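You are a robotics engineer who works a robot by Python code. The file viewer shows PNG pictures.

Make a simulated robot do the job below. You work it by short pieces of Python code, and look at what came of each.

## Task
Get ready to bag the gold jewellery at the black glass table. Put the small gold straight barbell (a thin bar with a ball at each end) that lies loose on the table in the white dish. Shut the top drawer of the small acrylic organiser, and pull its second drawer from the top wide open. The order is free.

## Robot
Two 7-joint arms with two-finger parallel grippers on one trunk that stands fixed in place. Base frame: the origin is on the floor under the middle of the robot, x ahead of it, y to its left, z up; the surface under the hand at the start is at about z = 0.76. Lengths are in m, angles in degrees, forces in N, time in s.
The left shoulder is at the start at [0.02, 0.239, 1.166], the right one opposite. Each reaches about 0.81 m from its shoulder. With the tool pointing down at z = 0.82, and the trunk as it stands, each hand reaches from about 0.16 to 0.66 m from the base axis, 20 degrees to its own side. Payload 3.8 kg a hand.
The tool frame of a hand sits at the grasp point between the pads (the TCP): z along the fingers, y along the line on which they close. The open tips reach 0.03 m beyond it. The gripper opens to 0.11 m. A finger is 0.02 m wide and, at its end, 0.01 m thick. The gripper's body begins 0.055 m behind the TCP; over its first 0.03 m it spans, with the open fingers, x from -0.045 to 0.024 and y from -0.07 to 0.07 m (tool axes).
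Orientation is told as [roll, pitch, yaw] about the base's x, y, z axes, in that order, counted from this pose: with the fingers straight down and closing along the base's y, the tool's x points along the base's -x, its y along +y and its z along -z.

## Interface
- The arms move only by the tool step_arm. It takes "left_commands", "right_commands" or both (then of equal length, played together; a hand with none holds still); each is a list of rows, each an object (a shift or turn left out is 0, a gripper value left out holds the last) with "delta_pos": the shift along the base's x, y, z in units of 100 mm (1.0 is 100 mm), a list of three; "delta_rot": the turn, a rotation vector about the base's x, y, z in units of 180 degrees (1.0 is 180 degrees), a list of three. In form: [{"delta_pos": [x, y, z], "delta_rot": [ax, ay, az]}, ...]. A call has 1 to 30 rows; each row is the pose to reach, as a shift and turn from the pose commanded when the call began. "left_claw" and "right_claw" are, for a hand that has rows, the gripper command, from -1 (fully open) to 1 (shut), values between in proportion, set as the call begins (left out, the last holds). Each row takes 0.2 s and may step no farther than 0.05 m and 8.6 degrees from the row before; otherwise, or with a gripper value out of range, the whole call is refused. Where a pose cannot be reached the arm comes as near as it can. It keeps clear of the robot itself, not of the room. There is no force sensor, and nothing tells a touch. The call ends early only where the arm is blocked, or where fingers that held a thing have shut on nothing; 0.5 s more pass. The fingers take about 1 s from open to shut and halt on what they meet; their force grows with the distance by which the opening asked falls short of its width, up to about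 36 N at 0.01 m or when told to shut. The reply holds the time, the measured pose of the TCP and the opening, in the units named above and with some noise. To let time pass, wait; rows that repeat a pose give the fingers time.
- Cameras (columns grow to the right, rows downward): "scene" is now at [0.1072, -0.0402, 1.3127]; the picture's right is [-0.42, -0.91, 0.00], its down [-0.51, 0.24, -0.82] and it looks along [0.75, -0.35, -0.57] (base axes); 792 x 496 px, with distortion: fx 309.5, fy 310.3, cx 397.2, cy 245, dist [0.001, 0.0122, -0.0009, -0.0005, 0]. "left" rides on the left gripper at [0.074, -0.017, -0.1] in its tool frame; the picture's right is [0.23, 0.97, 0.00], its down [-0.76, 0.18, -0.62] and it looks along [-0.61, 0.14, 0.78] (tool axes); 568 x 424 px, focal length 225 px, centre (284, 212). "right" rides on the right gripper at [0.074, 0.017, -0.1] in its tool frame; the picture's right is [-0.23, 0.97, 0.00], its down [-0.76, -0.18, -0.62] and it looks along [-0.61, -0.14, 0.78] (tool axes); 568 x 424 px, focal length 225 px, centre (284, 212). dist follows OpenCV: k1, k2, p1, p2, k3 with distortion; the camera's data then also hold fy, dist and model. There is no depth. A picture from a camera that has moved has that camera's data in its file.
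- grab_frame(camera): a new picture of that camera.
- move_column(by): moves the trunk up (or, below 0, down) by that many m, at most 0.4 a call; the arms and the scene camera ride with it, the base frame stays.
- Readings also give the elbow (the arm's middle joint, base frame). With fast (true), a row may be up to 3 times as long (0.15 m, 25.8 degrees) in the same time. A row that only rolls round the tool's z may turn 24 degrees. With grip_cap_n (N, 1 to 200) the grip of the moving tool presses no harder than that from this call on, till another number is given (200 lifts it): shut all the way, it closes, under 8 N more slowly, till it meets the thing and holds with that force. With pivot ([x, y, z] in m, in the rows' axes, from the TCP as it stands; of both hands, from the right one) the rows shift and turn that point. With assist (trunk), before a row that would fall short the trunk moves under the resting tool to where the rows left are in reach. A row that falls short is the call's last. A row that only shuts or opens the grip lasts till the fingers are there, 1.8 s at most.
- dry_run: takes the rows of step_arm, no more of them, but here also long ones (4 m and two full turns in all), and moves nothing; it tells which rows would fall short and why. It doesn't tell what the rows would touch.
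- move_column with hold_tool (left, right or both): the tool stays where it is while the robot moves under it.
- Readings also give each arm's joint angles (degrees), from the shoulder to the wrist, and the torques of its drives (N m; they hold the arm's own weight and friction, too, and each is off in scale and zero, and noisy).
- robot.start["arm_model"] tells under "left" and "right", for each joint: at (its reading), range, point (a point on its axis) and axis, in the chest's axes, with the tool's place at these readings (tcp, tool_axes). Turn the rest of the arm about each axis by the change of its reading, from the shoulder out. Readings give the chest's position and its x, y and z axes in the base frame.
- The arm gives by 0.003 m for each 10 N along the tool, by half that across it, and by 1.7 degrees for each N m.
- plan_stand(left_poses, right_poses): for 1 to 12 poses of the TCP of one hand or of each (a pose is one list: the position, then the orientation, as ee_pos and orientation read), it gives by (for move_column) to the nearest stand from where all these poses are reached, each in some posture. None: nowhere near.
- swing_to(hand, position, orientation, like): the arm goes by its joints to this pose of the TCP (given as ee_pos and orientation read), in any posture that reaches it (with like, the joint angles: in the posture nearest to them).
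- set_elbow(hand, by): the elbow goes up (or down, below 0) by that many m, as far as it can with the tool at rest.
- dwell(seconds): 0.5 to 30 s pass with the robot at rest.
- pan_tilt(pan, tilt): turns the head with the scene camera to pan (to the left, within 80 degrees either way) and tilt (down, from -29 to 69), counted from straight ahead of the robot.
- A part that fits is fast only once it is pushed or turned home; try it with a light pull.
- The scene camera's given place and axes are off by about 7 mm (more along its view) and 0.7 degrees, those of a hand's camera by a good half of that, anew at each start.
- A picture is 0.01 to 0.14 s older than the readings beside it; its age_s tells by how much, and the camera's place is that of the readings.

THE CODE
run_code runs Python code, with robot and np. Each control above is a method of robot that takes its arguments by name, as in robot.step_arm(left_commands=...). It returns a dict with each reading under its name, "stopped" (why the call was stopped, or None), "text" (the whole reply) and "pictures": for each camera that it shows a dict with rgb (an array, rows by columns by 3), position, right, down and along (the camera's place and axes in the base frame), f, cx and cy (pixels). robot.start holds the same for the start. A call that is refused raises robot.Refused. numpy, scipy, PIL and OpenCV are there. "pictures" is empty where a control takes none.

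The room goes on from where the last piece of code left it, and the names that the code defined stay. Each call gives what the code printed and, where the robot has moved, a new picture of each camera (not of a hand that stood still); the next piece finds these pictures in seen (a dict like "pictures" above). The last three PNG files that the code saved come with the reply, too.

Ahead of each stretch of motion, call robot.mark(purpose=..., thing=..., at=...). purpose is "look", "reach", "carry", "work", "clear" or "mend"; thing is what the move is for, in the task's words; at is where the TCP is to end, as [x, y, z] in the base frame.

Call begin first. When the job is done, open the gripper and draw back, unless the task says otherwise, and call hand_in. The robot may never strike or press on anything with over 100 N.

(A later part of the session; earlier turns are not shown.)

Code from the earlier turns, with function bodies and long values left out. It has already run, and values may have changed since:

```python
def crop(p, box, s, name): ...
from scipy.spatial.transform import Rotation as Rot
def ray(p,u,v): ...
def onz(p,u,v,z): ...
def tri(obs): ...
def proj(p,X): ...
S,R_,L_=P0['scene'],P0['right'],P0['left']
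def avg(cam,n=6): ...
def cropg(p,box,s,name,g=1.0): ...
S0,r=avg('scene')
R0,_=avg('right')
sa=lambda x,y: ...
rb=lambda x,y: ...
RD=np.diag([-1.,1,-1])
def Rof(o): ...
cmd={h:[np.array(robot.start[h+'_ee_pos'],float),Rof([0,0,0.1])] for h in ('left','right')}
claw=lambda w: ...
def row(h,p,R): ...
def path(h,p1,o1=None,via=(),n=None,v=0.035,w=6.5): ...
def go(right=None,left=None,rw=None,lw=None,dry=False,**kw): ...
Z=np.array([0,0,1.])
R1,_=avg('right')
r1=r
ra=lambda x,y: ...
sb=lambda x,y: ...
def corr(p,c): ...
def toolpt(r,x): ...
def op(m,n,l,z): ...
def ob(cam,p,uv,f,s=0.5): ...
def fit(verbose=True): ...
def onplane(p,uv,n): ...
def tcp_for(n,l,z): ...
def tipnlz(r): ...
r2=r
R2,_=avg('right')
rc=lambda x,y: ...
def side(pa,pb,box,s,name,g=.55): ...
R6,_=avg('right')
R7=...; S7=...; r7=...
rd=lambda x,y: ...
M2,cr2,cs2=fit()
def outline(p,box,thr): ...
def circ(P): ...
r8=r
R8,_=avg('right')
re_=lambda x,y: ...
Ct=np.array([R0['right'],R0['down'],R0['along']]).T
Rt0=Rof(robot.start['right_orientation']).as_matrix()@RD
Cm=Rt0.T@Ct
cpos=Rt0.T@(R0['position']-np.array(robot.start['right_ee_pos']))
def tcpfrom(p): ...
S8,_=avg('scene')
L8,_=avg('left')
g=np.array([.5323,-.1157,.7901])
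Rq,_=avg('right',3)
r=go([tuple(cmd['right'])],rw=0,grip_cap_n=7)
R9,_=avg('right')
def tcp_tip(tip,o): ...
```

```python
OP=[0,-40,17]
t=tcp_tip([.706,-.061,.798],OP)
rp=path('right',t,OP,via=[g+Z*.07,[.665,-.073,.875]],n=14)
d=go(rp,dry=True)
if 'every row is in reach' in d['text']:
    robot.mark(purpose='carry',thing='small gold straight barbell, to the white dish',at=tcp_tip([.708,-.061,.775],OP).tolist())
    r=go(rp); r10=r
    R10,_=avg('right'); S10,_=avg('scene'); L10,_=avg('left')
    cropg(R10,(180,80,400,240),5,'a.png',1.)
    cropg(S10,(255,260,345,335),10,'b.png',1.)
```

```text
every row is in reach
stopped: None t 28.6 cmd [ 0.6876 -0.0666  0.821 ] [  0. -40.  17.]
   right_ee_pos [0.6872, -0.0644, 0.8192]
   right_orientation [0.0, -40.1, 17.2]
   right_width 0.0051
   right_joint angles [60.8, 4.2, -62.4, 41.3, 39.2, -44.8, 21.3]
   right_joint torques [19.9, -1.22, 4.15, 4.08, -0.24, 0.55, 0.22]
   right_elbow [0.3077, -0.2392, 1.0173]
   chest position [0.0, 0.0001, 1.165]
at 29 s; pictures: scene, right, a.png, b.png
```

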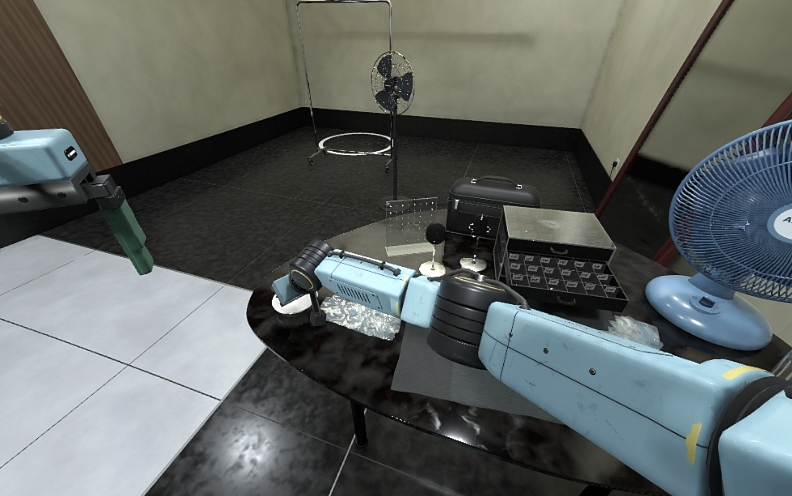

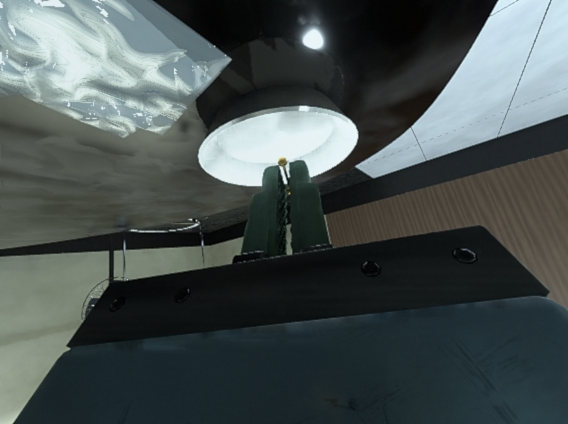

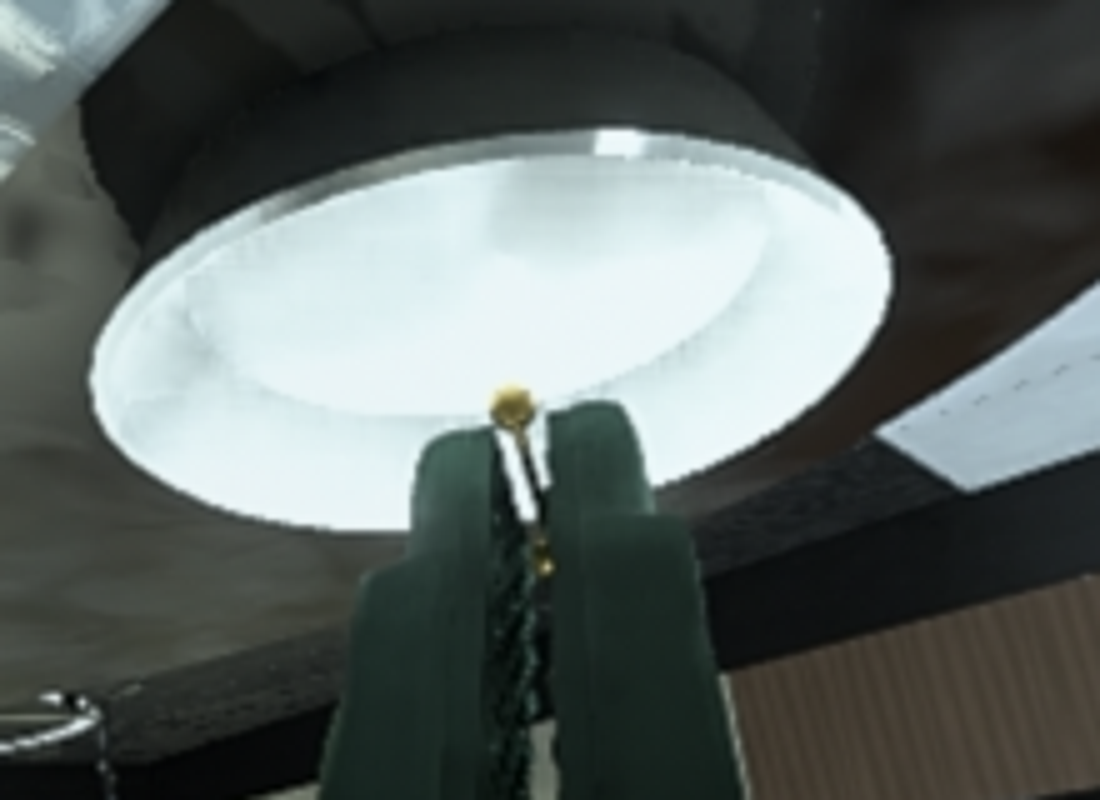

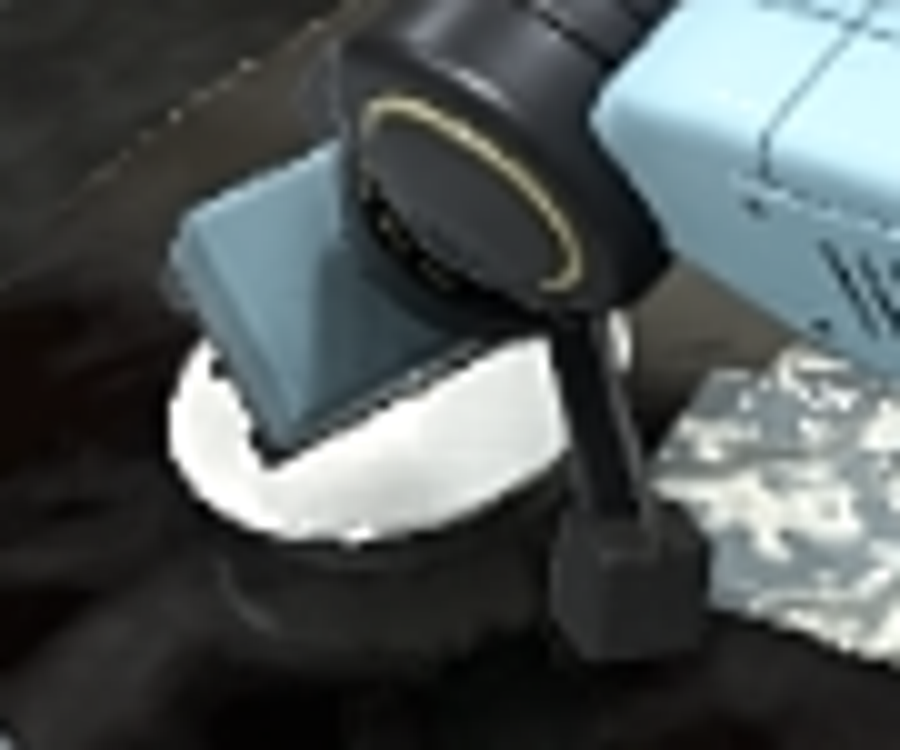

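```python
rf=lambda x,y:(180+x/5-.5,80+y/5-.5)
Rc=corr(R10,cr2)
rim=[(88,380),(130,290),(260,205),(430,148),(620,127),(790,165),(870,222),(893,285),(850,370),(760,440),(670,482),(380,532),(250,520),(140,465)]
flo=[(185,300),(215,358),(280,398),(380,415),(600,385),(690,335),(750,275),(768,220)]
bot=[(200,140),(300,80),(400,45),(520,28),(640,38),(720,75)]
for z in (.776,.778,.78,.782,.784): print('rim',z,circ(np.array([onz(Rc,*rf(*uv),z) for uv in rim])))
for z in (.761,.763,.765,.767,.769): print('floor',z,circ(np.array([onz(Rc,*rf(*uv),z) for uv in flo])))
print('foot',circ(np.array([onz(Rc,*rf(*uv),.76) for uv in bot])))
print(tcpfrom(R10),R10['position'])
```

```text
rim 0.776 (array([ 0.7271, -0.0588]), np.float64(0.05844334280827015))
rim 0.778 (array([ 0.723 , -0.0595]), np.float64(0.05690348123970043))
rim 0.78 (array([ 0.7188, -0.0602]), np.float64(0.055363619671135005))
rim 0.782 (array([ 0.7147, -0.0609]), np.float64(0.053823758102569064))
rim 0.784 (array([ 0.7106, -0.0616]), np.float64(0.052283896534001506))
floor 0.761 (array([ 0.7221, -0.0599]), np.float64(0.04326286421005566))
floor 0.763 (array([ 0.7188, -0.0604]), np.float64(0.042311062117656735))
floor 0.765 (array([ 0.7155, -0.061 ]), np.float64(0.04135926002528275))
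floor 0.767 (array([ 0.7121, -0.0615]), np.float64(0.040407457932887386))
floor 0.769 (array([ 0.7088, -0.0621]), np.float64(0.039455655840493))
foot (array([ 0.7198, -0.0605]), np.float64(0.04742606356464453))
(array([ 0.6876, -0.0641,  0.8194]), array([  0.0719, -40.0423,  17.3034])) [ 0.5671 -0.0853  0.8508]
at 29 s; pictures: none, as the robot has not moved
```

```python
t=tcp_tip([.712,-.062,.7752],OP)
rp=path('right',t,OP,n=5)
d=go(rp,dry=True)
if 'every row is in reach' in d['text']:
    robot.mark(purpose='carry',thing='small gold straight barbell, to the white dish',at=t.tolist())
    r=go(rp); print(toolpt(r,[0,0,.03]))
    Rq,_=avg('right',3)
    if not r['stopped']:
        robot.mark(purpose='clear',thing='small gold straight barbell, in the white dish',at=t.tolist())
        r=go([tuple(cmd['right'])]*2,rw=0.022)
    R11,_=avg('right')
    side(Rq,R11,(210,110,360,230),5,'a.png',1.)
```

```text
every row is in reach
stopped: None t 29.9 cmd [ 0.6936 -0.0676  0.7982] [  0. -40.  17.]
   right_ee_pos [0.6942, -0.0666, 0.7986]
   right_orientation [0.0, -40.1, 17.2]
   right_width 0.0051
   right_joint angles [61.3, 0.0, -61.5, 30.3, 42.0, -39.0, 15.3]
   right_joint torques [20.33, -1.76, 3.1, 4.06, -0.22, 0.48, 0.24]
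   right_elbow [0.3109, -0.2144, 1.0238]
   chest position [0.0, 0.0003, 1.165]
[ 0.7127 -0.0609  0.7757]
stopped: None t 30.7 cmd [ 0.6936 -0.0676  0.7982] [  0. -40.  17.]
   right_ee_pos [0.6942, -0.0666, 0.7987]
   right_orientation [0.0, -40.1, 17.2]
   right_width 0.022
   right_joint angles [61.3, 0.0, -61.5, 30.4, 42.0, -39.1, 15.3]
   right_joint torques [20.11, -1.56, 3.36, 3.88, -0.14, 0.58, 0.17]
   right_elbow [0.3109, -0.2144, 1.0238]
   chest position [0.0, 0.0003, 1.165]
at 31 s; pictures: scene, right, a.png
```

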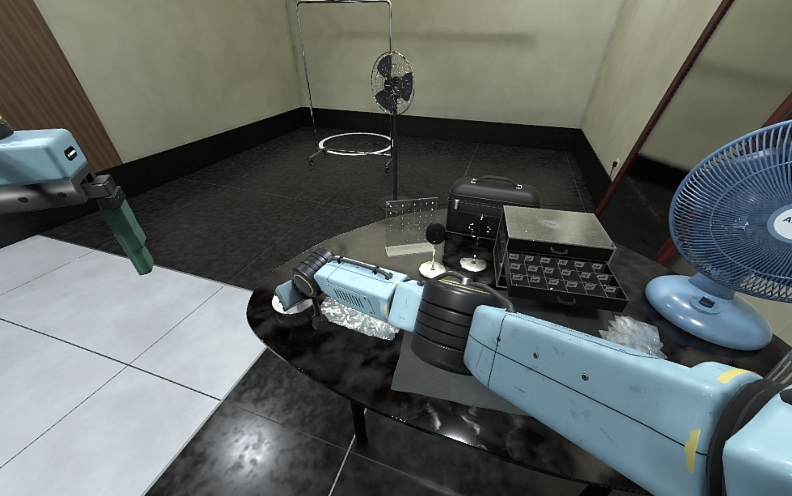

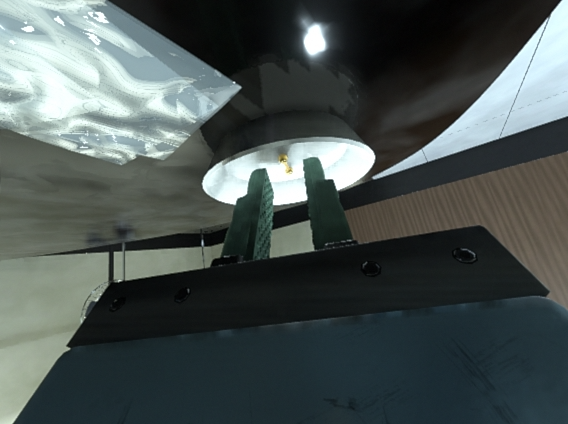

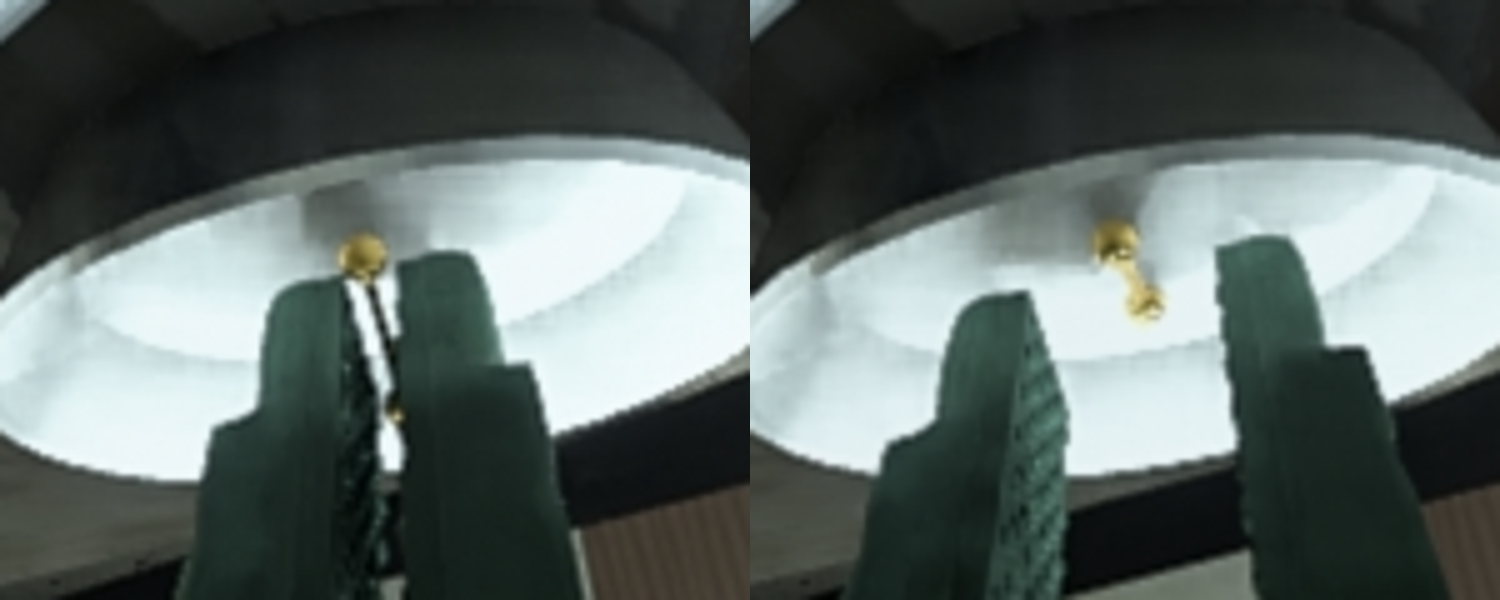

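```python
e=np.array([.53,-.14,.96])
rp=path('right',e,[0,-22,17],via=[cmd['right'][0]+[-.04,-.012,.09]],n=11)
d=go(rp,dry=True)
if 'every row is in reach' in d['text']:
    robot.mark(purpose='clear',thing='white dish',at=e.tolist())
    r=go(rp,rw=0.052)
    R12,_=avg('right'); S12,_=avg('scene')
    side(S0,S12,(255,265,365,365),6,'a.png',1.)
    cropg(S12,(470,195,660,335),7,'b.png',.6)
    Sc=corr(S12,cs2)
    for n,l,z in [(0,-.016,.8975),(0,.016,.8975),(-.123,-.1115,.874),(0,-.1155,.9178)]: print((proj(Sc,op(M2,n,l,z))+.5-[470,195])*7)
```

```text
every row is in reach
stopped: None t 33.4 cmd [ 0.53 -0.14  0.96] [  0. -22.  17.]
   right_ee_pos [0.5297, -0.1382, 0.9622]
   right_orientation [0.0, -22.0, 16.9]
   right_width 0.052
   right_joint angles [63.0, 31.2, -58.0, 98.8, 54.7, -92.2, 38.0]
   right_joint torques [17.12, 1.06, 7.47, 2.56, -0.17, 0.16, 0.12]
   right_elbow [0.2838, -0.3846, 1.0519]
   chest position [0.0001, -0.0003, 1.1666]
[671.003  390.4559]
[567.891  378.9506]
[1113.6585  745.1125]
[1028.791   375.4513]
at 33 s; pictures: scene, right, a.png, b.png
```

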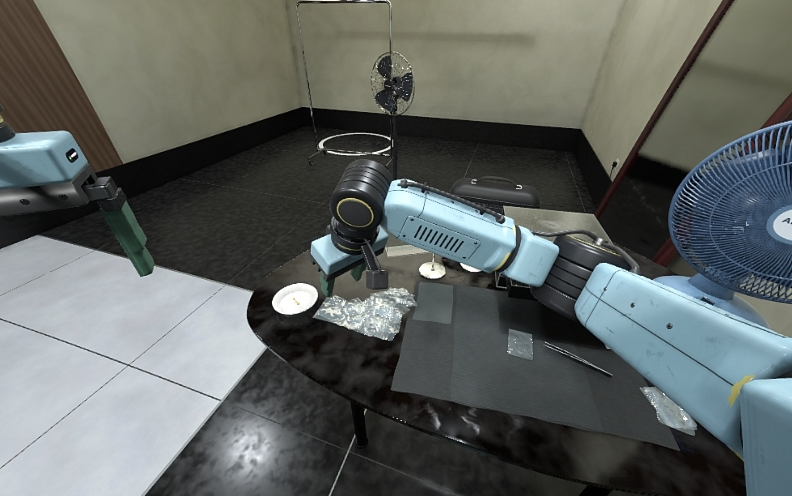

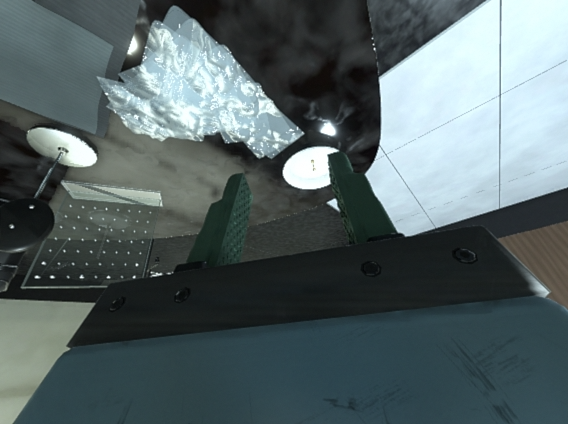

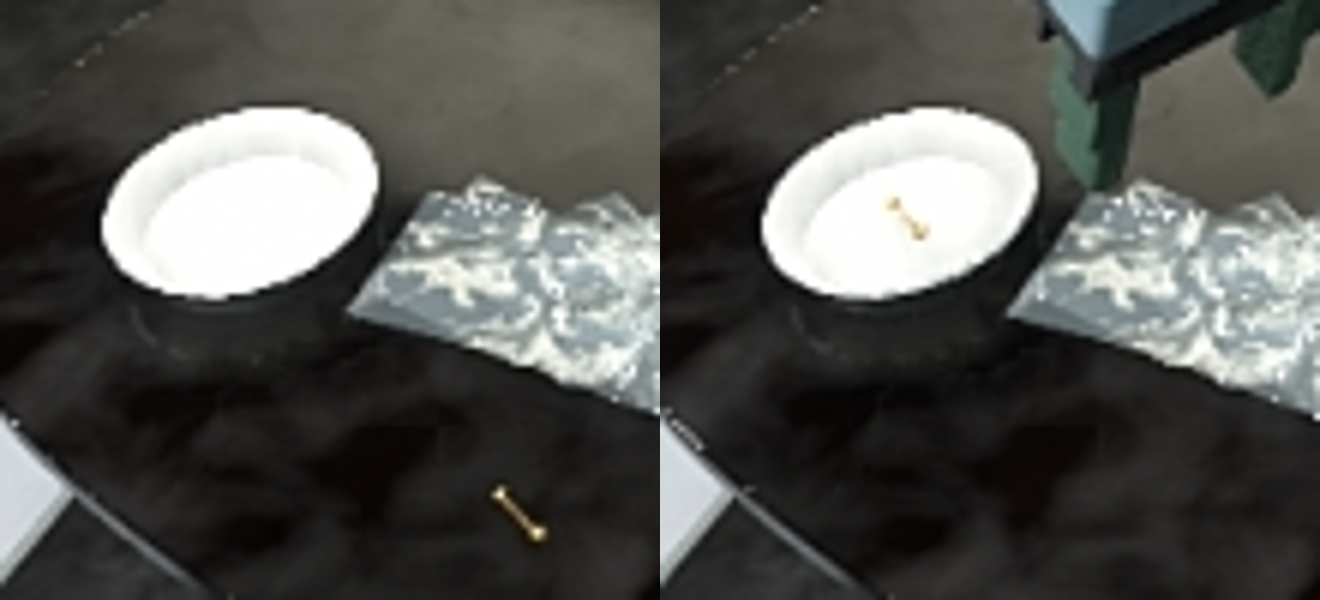

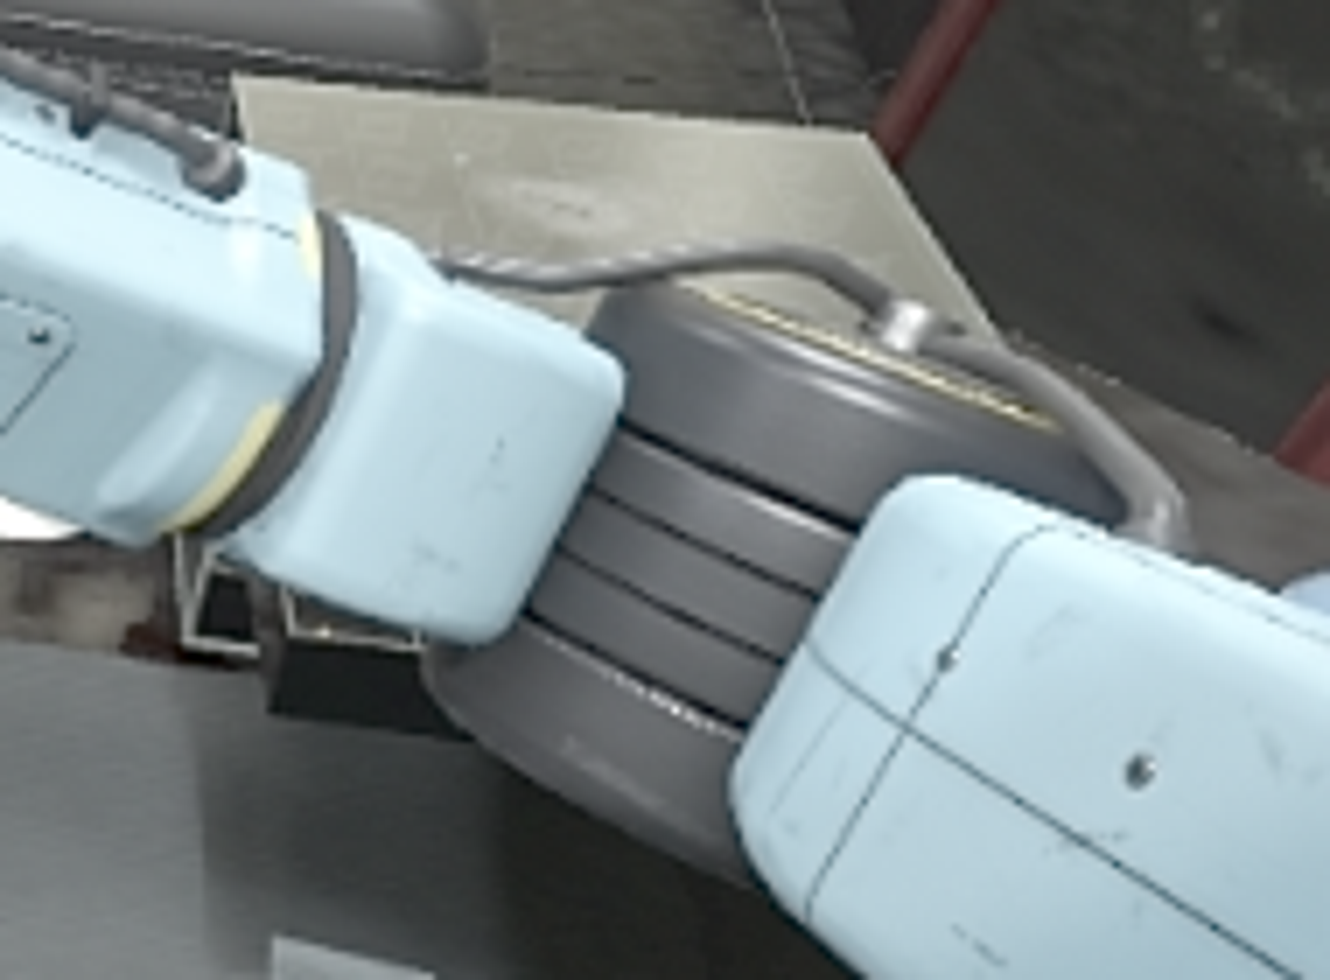

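```python
cropg(S10,(470,195,660,335),7,'a.png',.6)
Sc=corr(S10,cs2)
for n,l,z in [(0,-.016,.8975),(0,.016,.8975),(-.123,-.1115,.874),(-.123,.1115,.874),(0,-.1155,.9178)]: print((proj(Sc,op(M2,n,l,z))+.5-[470,195])*7)
cropg(R6,(360,170,440,245),10,'b.png',.55)
```

```text
[672.402  386.0347]
[569.1096 374.5674]
[1116.0942  740.5036]
[290.1305 630.5222]
[1030.8668  370.7484]
at 33 s; pictures: a.png, b.png
```

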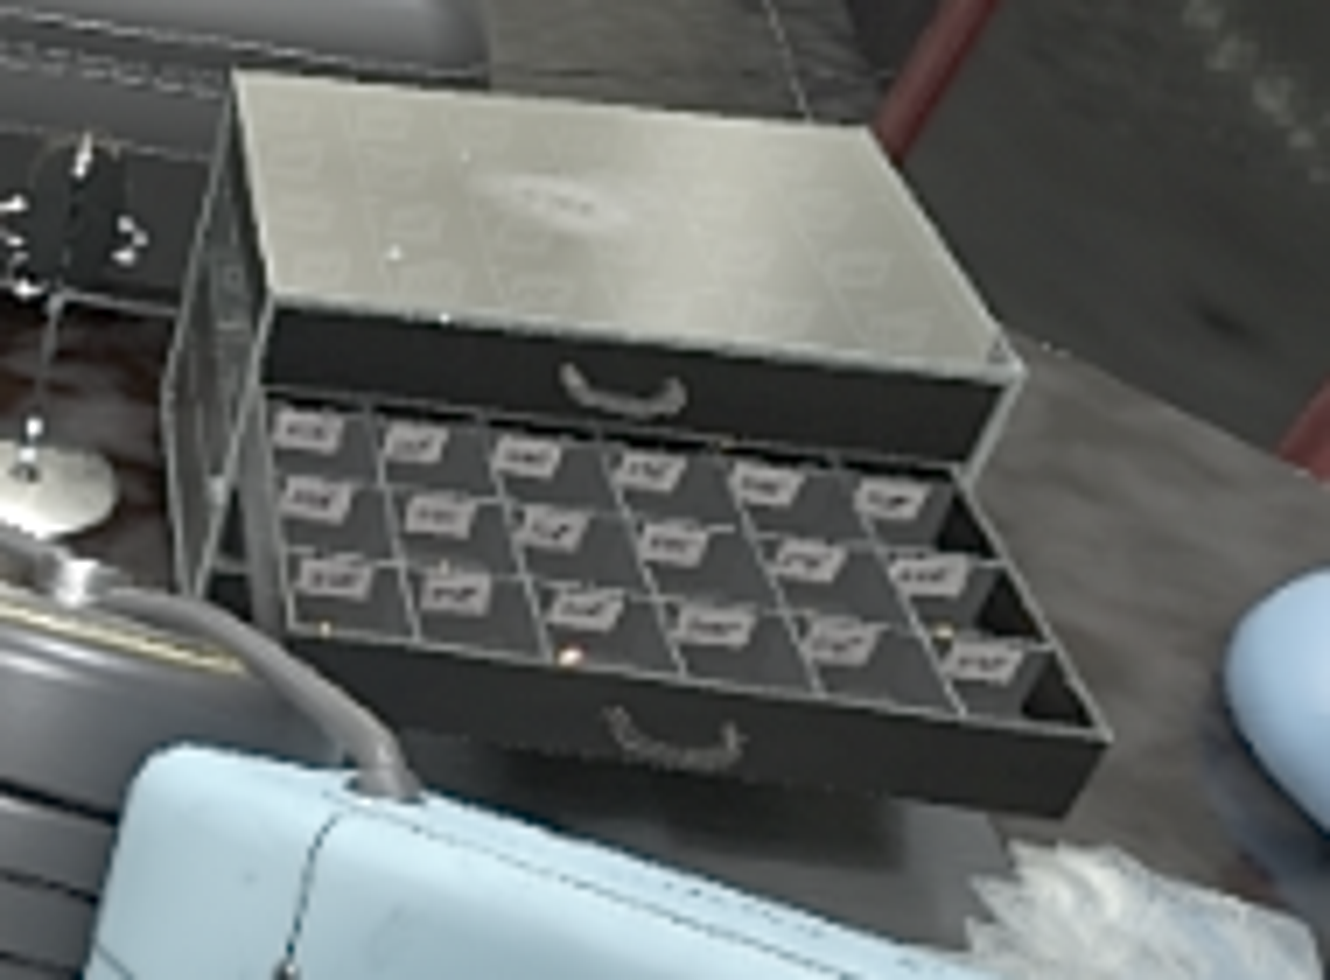

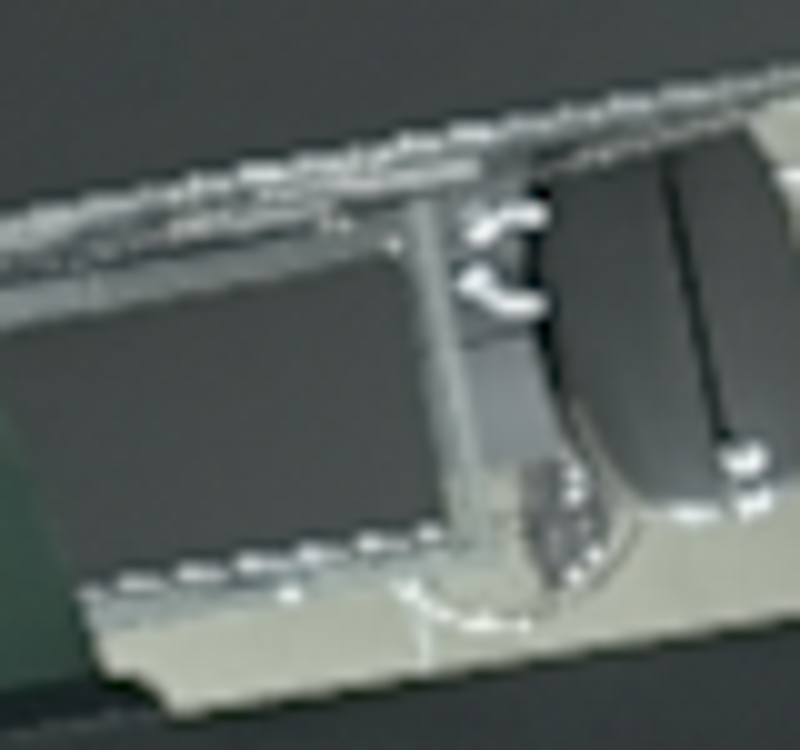

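Request:
hand_in()

```text
Handed in.
```

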